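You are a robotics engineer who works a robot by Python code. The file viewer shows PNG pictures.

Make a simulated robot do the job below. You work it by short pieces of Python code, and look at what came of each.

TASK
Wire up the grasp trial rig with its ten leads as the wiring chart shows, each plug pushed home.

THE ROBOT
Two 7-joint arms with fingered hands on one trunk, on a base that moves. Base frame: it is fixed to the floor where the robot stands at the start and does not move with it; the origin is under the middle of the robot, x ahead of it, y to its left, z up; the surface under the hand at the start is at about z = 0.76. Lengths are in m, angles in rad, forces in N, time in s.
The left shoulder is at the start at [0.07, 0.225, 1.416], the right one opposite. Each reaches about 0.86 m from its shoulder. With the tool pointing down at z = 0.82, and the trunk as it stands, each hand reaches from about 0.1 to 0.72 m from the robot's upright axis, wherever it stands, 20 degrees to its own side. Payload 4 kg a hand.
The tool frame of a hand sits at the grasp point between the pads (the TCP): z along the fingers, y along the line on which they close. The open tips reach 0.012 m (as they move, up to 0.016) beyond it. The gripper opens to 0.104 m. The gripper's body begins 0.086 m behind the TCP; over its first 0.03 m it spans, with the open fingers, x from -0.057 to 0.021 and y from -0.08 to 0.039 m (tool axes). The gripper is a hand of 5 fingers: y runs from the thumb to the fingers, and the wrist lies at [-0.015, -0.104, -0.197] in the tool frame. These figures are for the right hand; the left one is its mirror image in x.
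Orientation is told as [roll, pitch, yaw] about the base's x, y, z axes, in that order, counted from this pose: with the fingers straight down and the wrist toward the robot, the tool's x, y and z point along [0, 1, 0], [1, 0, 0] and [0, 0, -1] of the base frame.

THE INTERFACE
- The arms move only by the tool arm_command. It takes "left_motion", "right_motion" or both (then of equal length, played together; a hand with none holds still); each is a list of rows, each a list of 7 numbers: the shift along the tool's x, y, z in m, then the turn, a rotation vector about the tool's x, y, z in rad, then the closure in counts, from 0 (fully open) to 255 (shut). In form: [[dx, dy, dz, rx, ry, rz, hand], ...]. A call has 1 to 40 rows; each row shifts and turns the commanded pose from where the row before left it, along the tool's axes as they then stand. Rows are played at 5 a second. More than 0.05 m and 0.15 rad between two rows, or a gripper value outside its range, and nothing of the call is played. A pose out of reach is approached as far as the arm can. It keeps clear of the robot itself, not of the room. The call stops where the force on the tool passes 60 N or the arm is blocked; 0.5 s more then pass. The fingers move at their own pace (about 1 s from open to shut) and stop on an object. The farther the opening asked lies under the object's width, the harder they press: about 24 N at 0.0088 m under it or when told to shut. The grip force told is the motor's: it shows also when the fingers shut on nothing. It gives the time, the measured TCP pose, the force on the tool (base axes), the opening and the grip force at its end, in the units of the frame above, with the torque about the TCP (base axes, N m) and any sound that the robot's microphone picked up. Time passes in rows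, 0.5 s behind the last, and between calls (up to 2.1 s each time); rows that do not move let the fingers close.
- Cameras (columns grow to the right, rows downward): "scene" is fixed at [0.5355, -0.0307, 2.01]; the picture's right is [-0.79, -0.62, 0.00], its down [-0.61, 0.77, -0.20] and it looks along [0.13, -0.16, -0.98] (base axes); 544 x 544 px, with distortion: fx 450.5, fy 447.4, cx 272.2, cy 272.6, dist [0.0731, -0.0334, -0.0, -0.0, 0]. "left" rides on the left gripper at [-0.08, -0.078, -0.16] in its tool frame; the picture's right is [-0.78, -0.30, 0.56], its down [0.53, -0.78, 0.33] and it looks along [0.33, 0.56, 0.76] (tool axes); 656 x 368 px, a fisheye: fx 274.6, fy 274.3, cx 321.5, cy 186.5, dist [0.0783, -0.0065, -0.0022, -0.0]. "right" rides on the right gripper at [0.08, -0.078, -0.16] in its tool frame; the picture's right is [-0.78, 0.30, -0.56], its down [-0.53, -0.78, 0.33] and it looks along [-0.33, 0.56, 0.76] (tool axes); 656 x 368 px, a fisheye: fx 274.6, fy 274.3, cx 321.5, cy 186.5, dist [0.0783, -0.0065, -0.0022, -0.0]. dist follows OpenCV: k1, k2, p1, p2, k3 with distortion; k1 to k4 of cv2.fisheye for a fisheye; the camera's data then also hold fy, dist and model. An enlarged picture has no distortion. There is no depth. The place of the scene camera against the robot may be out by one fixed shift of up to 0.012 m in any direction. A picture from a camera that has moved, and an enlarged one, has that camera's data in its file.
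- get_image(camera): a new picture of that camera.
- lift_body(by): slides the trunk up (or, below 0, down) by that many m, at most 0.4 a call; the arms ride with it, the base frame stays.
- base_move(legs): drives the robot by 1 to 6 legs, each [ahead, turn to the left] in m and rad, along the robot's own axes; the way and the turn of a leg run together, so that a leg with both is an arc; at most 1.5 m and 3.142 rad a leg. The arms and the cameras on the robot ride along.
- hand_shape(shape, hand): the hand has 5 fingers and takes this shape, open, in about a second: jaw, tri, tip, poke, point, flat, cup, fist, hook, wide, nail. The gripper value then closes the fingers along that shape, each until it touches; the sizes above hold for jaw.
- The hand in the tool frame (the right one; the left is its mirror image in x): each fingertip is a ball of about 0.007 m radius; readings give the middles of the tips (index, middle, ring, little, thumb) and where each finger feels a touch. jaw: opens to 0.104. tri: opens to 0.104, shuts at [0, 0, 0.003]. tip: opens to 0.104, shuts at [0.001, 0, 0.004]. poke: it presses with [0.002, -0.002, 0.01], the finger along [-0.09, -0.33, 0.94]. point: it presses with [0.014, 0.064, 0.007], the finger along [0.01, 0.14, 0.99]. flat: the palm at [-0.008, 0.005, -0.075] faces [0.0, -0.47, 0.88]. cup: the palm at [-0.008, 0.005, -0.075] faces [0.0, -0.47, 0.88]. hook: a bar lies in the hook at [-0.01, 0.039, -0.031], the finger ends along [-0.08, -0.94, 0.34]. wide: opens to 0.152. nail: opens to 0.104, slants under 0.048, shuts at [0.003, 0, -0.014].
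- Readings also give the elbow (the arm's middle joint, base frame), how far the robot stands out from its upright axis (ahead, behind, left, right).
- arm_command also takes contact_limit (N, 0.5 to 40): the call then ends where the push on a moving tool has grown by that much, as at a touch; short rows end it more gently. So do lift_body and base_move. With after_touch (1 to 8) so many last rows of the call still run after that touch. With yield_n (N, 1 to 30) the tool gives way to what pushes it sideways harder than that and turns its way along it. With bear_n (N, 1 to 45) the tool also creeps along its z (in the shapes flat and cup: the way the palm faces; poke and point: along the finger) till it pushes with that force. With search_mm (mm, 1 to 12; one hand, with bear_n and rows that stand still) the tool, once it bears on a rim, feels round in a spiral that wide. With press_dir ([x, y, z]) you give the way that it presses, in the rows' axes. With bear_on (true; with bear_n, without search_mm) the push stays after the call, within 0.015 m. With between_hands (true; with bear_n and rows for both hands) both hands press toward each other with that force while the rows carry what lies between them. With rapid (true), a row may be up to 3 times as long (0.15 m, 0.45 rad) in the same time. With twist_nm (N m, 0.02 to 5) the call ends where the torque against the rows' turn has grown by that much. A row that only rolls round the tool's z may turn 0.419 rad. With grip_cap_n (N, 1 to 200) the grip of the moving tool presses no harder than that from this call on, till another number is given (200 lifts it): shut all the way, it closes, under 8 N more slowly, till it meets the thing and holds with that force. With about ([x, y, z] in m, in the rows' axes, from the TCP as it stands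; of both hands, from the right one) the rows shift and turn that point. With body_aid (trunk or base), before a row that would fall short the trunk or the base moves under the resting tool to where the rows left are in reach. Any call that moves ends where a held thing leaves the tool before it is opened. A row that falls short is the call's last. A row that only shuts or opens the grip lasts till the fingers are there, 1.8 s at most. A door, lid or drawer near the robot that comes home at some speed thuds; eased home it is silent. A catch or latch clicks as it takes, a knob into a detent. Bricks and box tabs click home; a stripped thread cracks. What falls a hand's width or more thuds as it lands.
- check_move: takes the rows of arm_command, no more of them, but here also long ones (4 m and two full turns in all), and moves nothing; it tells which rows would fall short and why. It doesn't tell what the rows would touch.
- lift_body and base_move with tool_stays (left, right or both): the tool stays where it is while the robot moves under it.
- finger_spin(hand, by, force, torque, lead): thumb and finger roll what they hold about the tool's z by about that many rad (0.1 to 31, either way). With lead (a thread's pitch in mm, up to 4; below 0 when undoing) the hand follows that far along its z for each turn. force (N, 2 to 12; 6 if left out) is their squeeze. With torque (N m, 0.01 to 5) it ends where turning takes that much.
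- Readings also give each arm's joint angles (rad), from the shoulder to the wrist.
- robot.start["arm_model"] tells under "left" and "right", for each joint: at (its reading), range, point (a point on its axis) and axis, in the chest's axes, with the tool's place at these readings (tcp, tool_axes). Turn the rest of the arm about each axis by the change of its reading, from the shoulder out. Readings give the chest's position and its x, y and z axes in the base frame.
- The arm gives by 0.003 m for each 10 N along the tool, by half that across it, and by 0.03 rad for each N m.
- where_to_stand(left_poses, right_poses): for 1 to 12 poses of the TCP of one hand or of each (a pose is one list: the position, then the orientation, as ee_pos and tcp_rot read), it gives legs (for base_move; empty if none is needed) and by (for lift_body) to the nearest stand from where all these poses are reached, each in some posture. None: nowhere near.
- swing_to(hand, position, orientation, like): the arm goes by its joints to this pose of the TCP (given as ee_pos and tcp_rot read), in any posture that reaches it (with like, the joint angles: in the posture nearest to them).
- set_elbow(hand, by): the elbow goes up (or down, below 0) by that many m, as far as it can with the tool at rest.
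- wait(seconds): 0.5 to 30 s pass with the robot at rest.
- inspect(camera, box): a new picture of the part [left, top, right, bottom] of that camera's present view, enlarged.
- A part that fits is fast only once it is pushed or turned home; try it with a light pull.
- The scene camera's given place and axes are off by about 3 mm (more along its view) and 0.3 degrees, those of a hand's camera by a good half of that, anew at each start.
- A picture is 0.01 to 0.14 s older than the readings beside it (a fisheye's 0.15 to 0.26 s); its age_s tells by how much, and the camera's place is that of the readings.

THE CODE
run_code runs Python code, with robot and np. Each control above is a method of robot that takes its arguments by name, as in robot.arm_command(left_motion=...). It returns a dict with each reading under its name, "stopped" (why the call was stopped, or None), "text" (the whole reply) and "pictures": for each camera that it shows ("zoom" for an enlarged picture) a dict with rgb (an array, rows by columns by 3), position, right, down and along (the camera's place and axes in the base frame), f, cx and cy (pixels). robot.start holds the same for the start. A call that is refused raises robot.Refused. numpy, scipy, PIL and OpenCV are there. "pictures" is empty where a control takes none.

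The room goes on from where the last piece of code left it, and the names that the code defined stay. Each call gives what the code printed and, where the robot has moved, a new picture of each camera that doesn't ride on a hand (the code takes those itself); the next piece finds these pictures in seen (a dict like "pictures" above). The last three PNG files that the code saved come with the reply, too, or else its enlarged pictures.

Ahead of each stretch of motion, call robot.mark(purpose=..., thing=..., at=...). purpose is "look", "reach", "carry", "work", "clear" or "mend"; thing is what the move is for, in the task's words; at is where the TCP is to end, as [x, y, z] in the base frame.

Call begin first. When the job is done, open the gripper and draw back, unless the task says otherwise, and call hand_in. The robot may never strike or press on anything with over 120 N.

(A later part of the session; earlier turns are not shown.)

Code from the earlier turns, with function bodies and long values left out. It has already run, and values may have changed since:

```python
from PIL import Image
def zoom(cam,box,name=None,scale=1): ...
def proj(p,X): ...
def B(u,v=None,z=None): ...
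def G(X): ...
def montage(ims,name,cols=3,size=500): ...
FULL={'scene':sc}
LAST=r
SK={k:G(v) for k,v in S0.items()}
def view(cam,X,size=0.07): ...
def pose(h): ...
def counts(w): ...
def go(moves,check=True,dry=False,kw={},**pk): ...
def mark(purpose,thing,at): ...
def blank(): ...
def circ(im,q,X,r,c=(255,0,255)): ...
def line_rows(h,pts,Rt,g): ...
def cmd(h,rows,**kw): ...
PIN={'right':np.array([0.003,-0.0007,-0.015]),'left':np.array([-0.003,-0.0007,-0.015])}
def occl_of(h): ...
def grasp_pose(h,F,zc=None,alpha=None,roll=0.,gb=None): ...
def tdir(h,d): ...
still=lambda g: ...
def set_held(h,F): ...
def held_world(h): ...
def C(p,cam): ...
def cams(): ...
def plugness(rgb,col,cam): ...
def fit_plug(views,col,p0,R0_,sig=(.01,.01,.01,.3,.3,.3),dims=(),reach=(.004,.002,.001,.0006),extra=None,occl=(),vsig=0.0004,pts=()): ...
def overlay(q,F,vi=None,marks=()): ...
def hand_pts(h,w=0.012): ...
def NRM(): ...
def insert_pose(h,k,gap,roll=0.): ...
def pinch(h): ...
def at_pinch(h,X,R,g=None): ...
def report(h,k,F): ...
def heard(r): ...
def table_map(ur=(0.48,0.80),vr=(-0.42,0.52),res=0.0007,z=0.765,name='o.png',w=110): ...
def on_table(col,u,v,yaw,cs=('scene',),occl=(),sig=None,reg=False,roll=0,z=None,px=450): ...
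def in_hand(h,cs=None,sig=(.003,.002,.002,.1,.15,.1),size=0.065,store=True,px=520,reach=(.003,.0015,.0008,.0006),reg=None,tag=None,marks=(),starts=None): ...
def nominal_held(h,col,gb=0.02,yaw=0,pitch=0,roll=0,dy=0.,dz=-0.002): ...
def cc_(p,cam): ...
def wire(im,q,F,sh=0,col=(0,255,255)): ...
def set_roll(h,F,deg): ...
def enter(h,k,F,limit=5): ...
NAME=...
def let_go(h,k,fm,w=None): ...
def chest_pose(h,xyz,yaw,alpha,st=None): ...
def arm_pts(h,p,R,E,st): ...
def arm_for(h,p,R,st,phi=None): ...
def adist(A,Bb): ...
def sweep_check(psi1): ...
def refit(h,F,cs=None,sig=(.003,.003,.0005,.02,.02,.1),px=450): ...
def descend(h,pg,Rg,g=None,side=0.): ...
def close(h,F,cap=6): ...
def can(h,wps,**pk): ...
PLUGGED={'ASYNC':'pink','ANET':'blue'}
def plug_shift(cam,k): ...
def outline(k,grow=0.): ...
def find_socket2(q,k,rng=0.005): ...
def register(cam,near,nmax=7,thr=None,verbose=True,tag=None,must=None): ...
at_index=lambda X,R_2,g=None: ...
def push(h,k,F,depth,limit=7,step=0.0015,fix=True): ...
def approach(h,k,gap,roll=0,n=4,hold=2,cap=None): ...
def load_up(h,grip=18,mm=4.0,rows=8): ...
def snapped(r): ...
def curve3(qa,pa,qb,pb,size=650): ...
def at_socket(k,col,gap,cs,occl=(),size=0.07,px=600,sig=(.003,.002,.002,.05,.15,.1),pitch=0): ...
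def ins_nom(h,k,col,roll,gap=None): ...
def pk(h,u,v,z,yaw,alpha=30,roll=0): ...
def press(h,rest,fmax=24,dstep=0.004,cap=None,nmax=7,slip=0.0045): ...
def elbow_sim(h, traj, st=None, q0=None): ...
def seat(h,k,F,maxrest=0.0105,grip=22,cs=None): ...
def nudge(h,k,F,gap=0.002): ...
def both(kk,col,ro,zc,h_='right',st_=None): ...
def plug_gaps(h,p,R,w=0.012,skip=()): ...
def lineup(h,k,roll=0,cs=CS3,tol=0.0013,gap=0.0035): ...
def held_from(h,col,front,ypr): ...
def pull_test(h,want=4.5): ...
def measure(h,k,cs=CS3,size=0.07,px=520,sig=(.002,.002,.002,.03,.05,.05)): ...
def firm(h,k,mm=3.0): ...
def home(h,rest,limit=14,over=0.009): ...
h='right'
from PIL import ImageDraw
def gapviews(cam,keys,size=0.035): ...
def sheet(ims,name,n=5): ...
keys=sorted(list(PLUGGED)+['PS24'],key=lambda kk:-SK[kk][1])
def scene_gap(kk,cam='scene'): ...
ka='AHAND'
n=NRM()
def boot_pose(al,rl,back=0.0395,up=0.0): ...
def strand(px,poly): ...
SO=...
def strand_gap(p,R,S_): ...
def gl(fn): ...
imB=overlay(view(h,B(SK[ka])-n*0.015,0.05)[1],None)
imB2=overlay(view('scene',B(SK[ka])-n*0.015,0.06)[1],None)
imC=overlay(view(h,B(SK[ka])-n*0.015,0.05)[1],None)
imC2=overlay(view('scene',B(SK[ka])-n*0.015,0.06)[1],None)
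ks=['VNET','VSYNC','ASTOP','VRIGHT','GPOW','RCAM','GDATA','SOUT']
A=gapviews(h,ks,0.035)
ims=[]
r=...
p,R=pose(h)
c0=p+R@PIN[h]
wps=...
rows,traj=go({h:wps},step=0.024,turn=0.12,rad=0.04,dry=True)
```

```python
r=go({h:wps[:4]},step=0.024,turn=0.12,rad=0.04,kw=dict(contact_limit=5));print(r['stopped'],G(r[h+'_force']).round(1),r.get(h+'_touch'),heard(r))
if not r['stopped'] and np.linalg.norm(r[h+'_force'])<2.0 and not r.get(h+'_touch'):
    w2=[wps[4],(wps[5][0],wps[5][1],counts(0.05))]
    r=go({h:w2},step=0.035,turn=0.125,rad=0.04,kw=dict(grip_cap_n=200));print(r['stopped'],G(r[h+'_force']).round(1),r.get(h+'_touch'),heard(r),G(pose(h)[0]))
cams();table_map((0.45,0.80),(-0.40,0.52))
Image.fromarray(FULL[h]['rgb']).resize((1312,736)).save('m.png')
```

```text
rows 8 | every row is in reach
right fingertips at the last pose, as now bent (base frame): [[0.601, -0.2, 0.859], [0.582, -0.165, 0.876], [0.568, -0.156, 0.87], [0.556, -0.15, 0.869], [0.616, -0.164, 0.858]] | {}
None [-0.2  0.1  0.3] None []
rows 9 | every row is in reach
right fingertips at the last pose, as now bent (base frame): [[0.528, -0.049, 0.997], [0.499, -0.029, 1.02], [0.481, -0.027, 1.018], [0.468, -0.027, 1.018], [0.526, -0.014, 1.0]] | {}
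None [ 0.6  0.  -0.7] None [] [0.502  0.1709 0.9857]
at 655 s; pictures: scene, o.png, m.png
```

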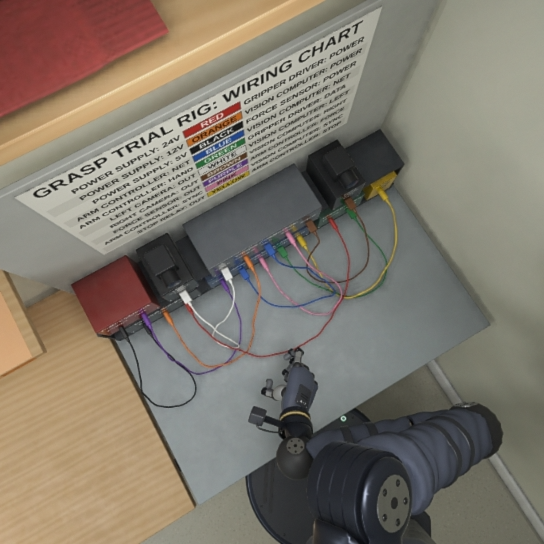

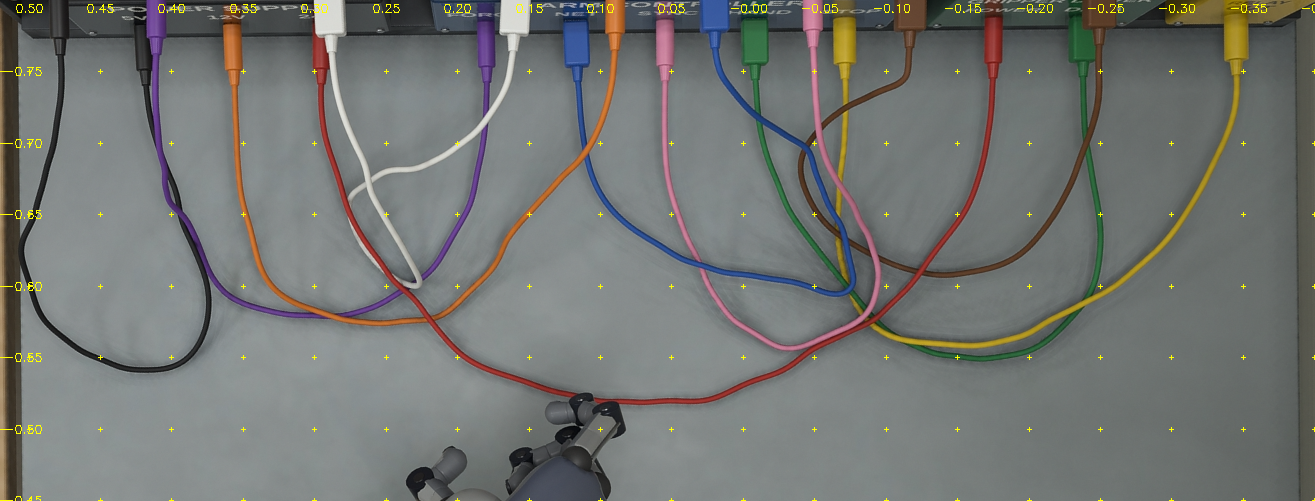

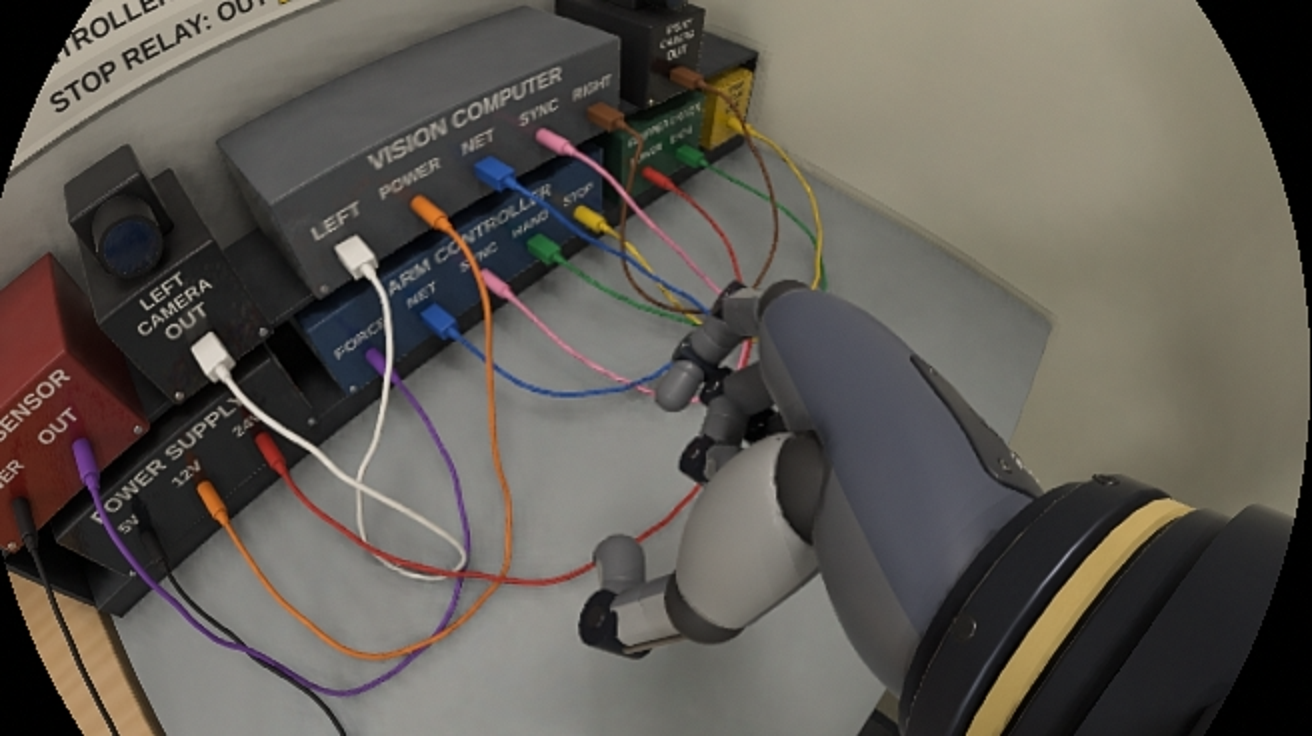

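```python
cams();ims=[]
for kk in keys:
    g_,im=scene_gap(kk);print(PLUGGED[kk].ljust(7),NAME[kk].ljust(28),g_ and float(g_[0]),g_ and g_[3])
    im=Image.fromarray(overlay(view('scene',B(SK[kk])-n*0.010,0.06)[1],None)).resize((340,340));ImageDraw.Draw(im).text((6,6),kk,fill=(0,255,255));ims.append(im)
sheet(ims,'m.png',5)
a1=zoom('scene',[10,80,230,300])['rgb'];a2=zoom('scene',[170,0,390,220])['rgb']
montage([a1,a2],'o.png',2,800)
print(LAST['text'][-900:])
```

```text
black   FORCE SENSOR: POWER          -0.09 0.4
black   POWER SUPPLY: 5V             -0.72 0.39
purple  FORCE SENSOR: OUT            0.42 0.3
orange  POWER SUPPLY: 12V            0.12 0.26
red     POWER SUPPLY: 24V            0.37 0.34
white   LEFT CAMERA: OUT             0.25 0.28
purple  ARM CONTROLLER: FORCE        -0.43 0.24
white   VISION COMPUTER: LEFT        0.65 0.24
blue    ARM CONTROLLER: NET          0.01 0.27
orange  VISION COMPUTER: POWER       0.24 0.23
pink    ARM CONTROLLER: SYNC         -0.23 0.24
blue    VISION COMPUTER: NET         -0.08 0.24
green   ARM CONTROLLER: HAND         0.2 0.53
pink    VISION COMPUTER: SYNC        -0.25 0.22
yellow  ARM CONTROLLER: STOP         -0.34 0.26
brown   VISION COMPUTER: RIGHT       0.61 0.28
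red     GRIPPER DRIVER: POWER        -0.11 0.23
brown   RIGHT CAMERA: OUT            0.13 0.22
green   GRIPPER DRIVER: DATA         -0.04 0.23
yellow  STOP RELAY: OUT              -0.37 0.31
.682, 0.305, 0.398, 2.274, 1.197, -0.883, 0.234]
left_elbow: [-0.1088, 0.3785, 1.1267]
right_ee_pos: [0.5294, -0.0311, 0.9857]
right_tcp_rot: [0.564, 0.004, -1.526]
right_force: [0.6, -0.2, -0.7]
right_torque: [0.0, 0.02, -0.02]
right_grip_width: 0.0498
right_grip_force: 0.0
right_shape: nail
right_fingertips: [[0.0006, 0.0321, -0.0119], [-0.0092, -0.0048, -0.047], [-0.025, -0.0075, -0.0544], [-0.0367, -0.0082, -0.0616], [0.0013, -0.033, -0.0128]]
right_joint angles: [-0.88, 0.187, -0.12, 2.484, -0.798, -1.703, 2.478]
right_elbow: [0.1976, -0.1633, 1.1565]
right joints allow a turn about the tool's z of: [0.349, -4.538]
trunk travel left (down, up): [-0.877, 0.063]
robot x, y, heading: [0.1732, 0.1703, 0.604]
stands out: [0.39, 0.27, 0.43, 0.418]
chest position: [0.1743, 0.1678, 1.3818]
chest axes: [[0.8228, 0.5683, 0.0001], [-0.5683, 0.8228, 0.0001], [0.0, -0.0001, 1.0]]
stops so far: 1
at 655 s; pictures: m.png, o.png
```

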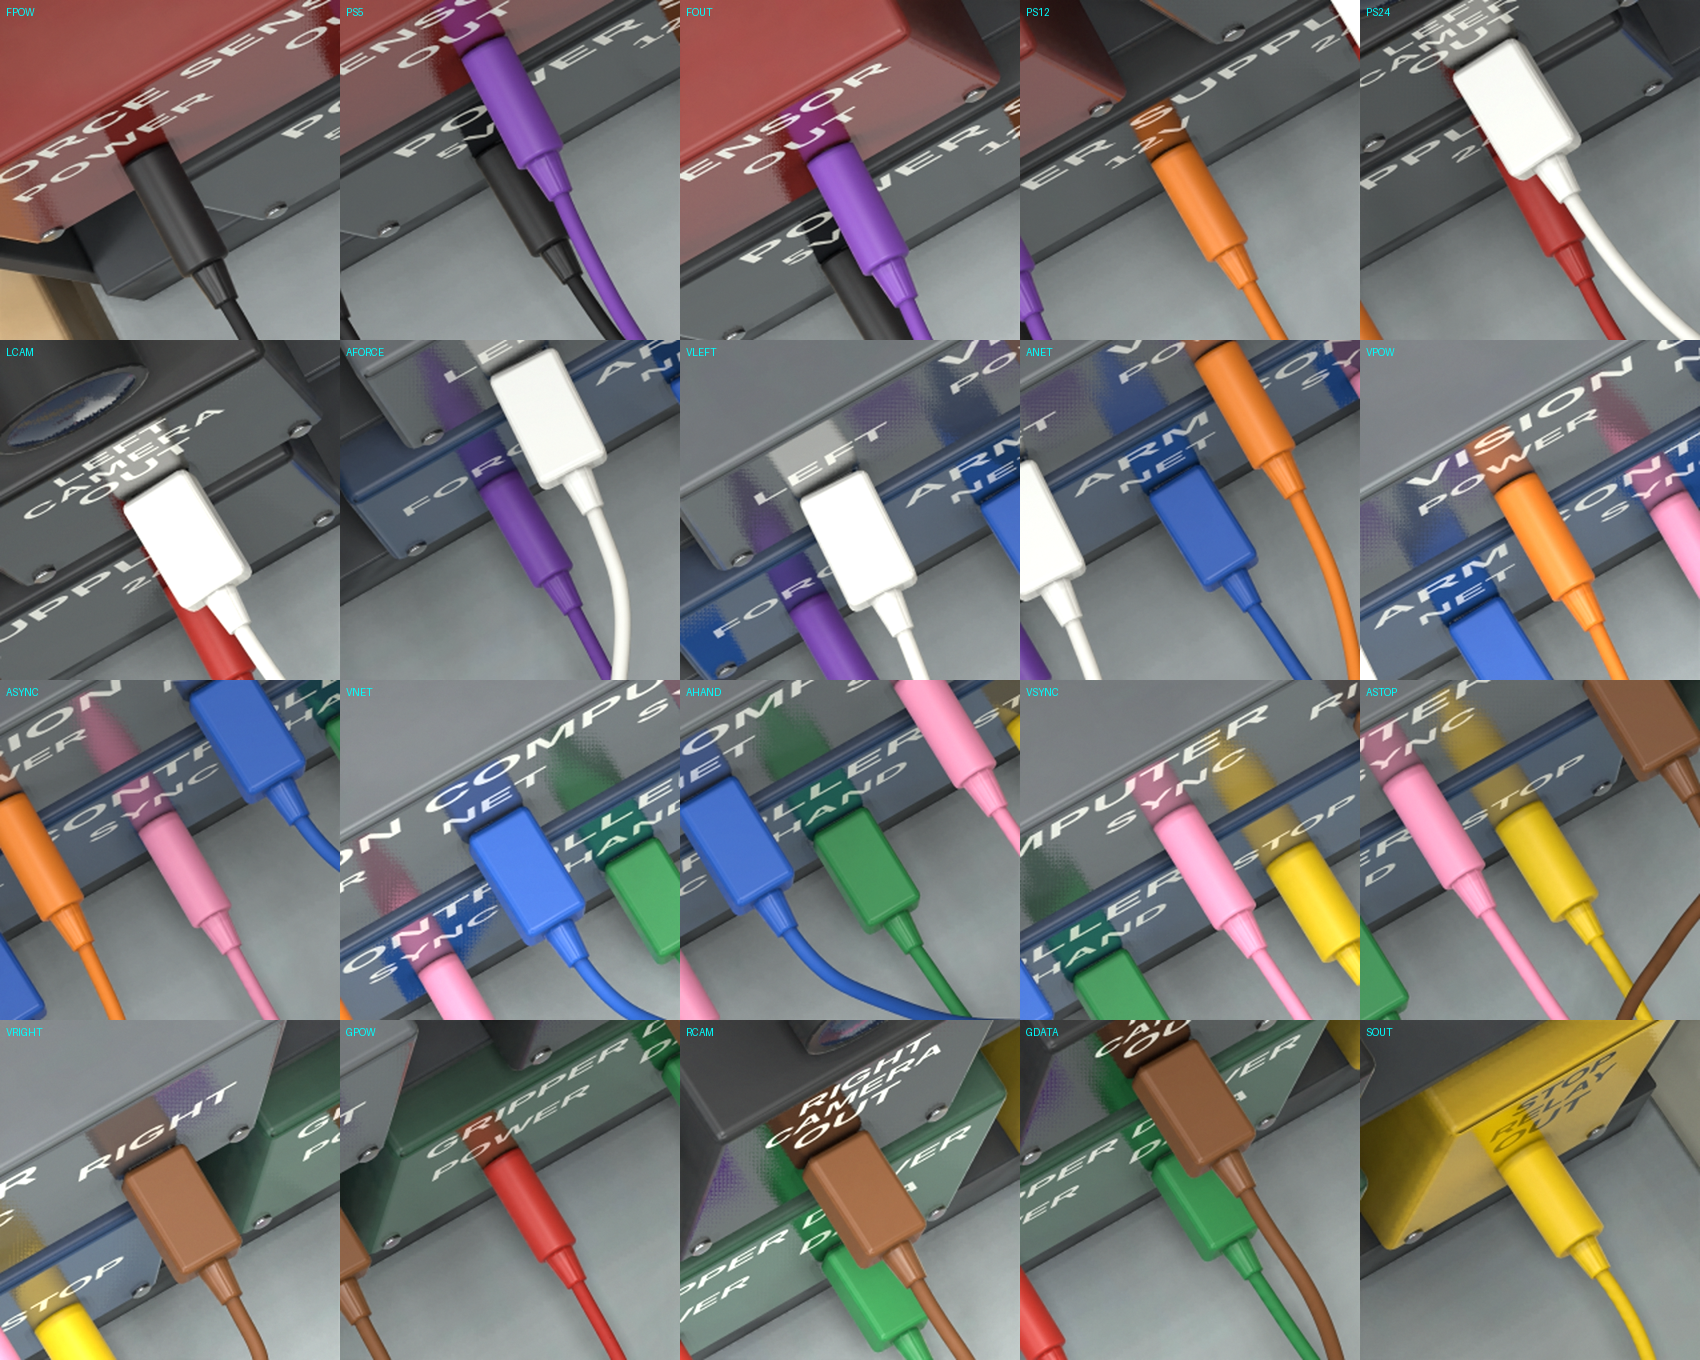

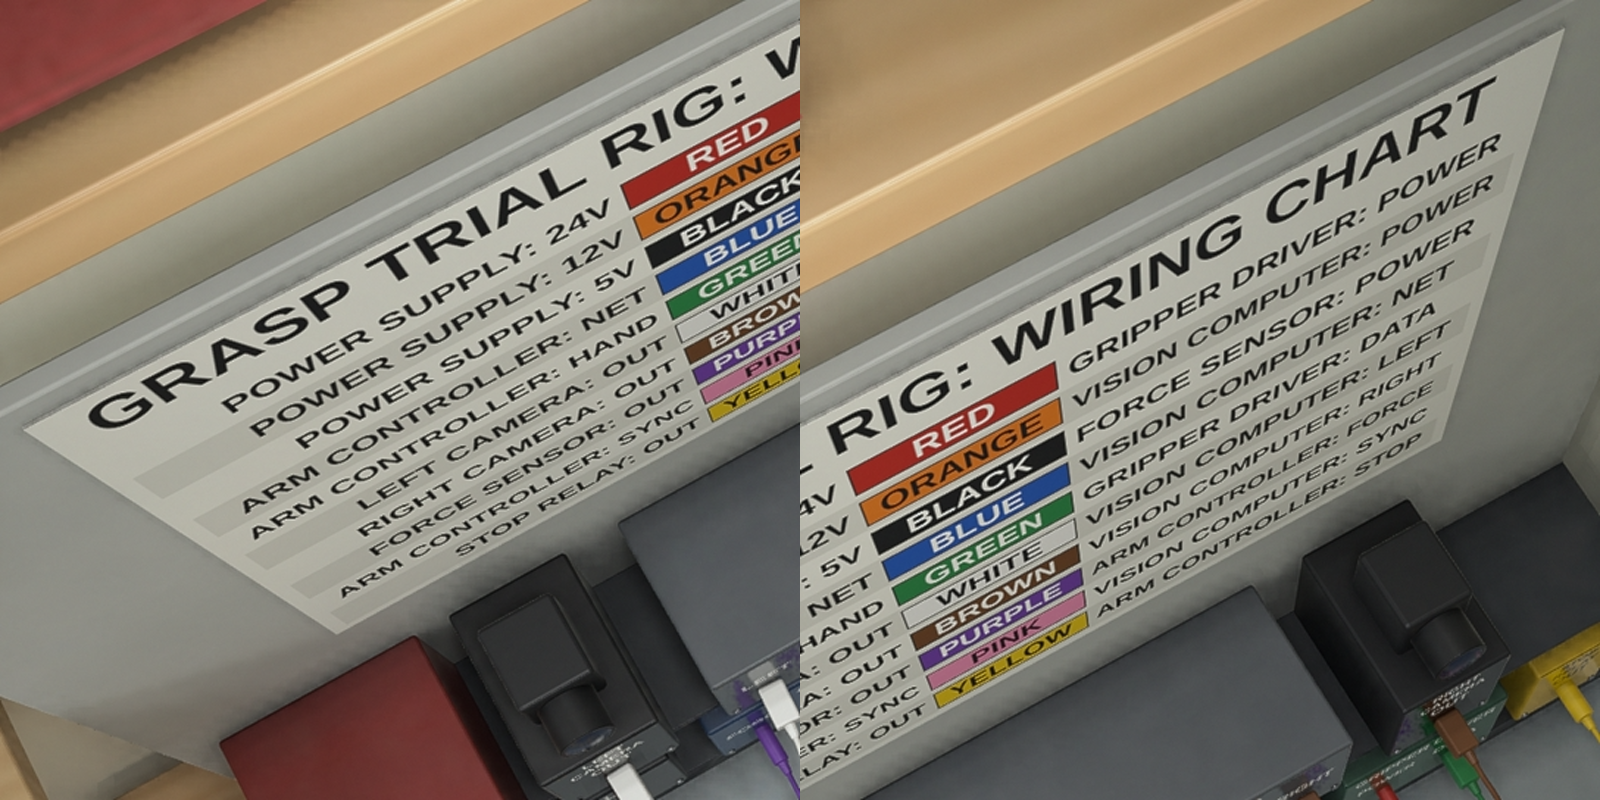

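Request:
hand_in()

```text
Handed in.
```

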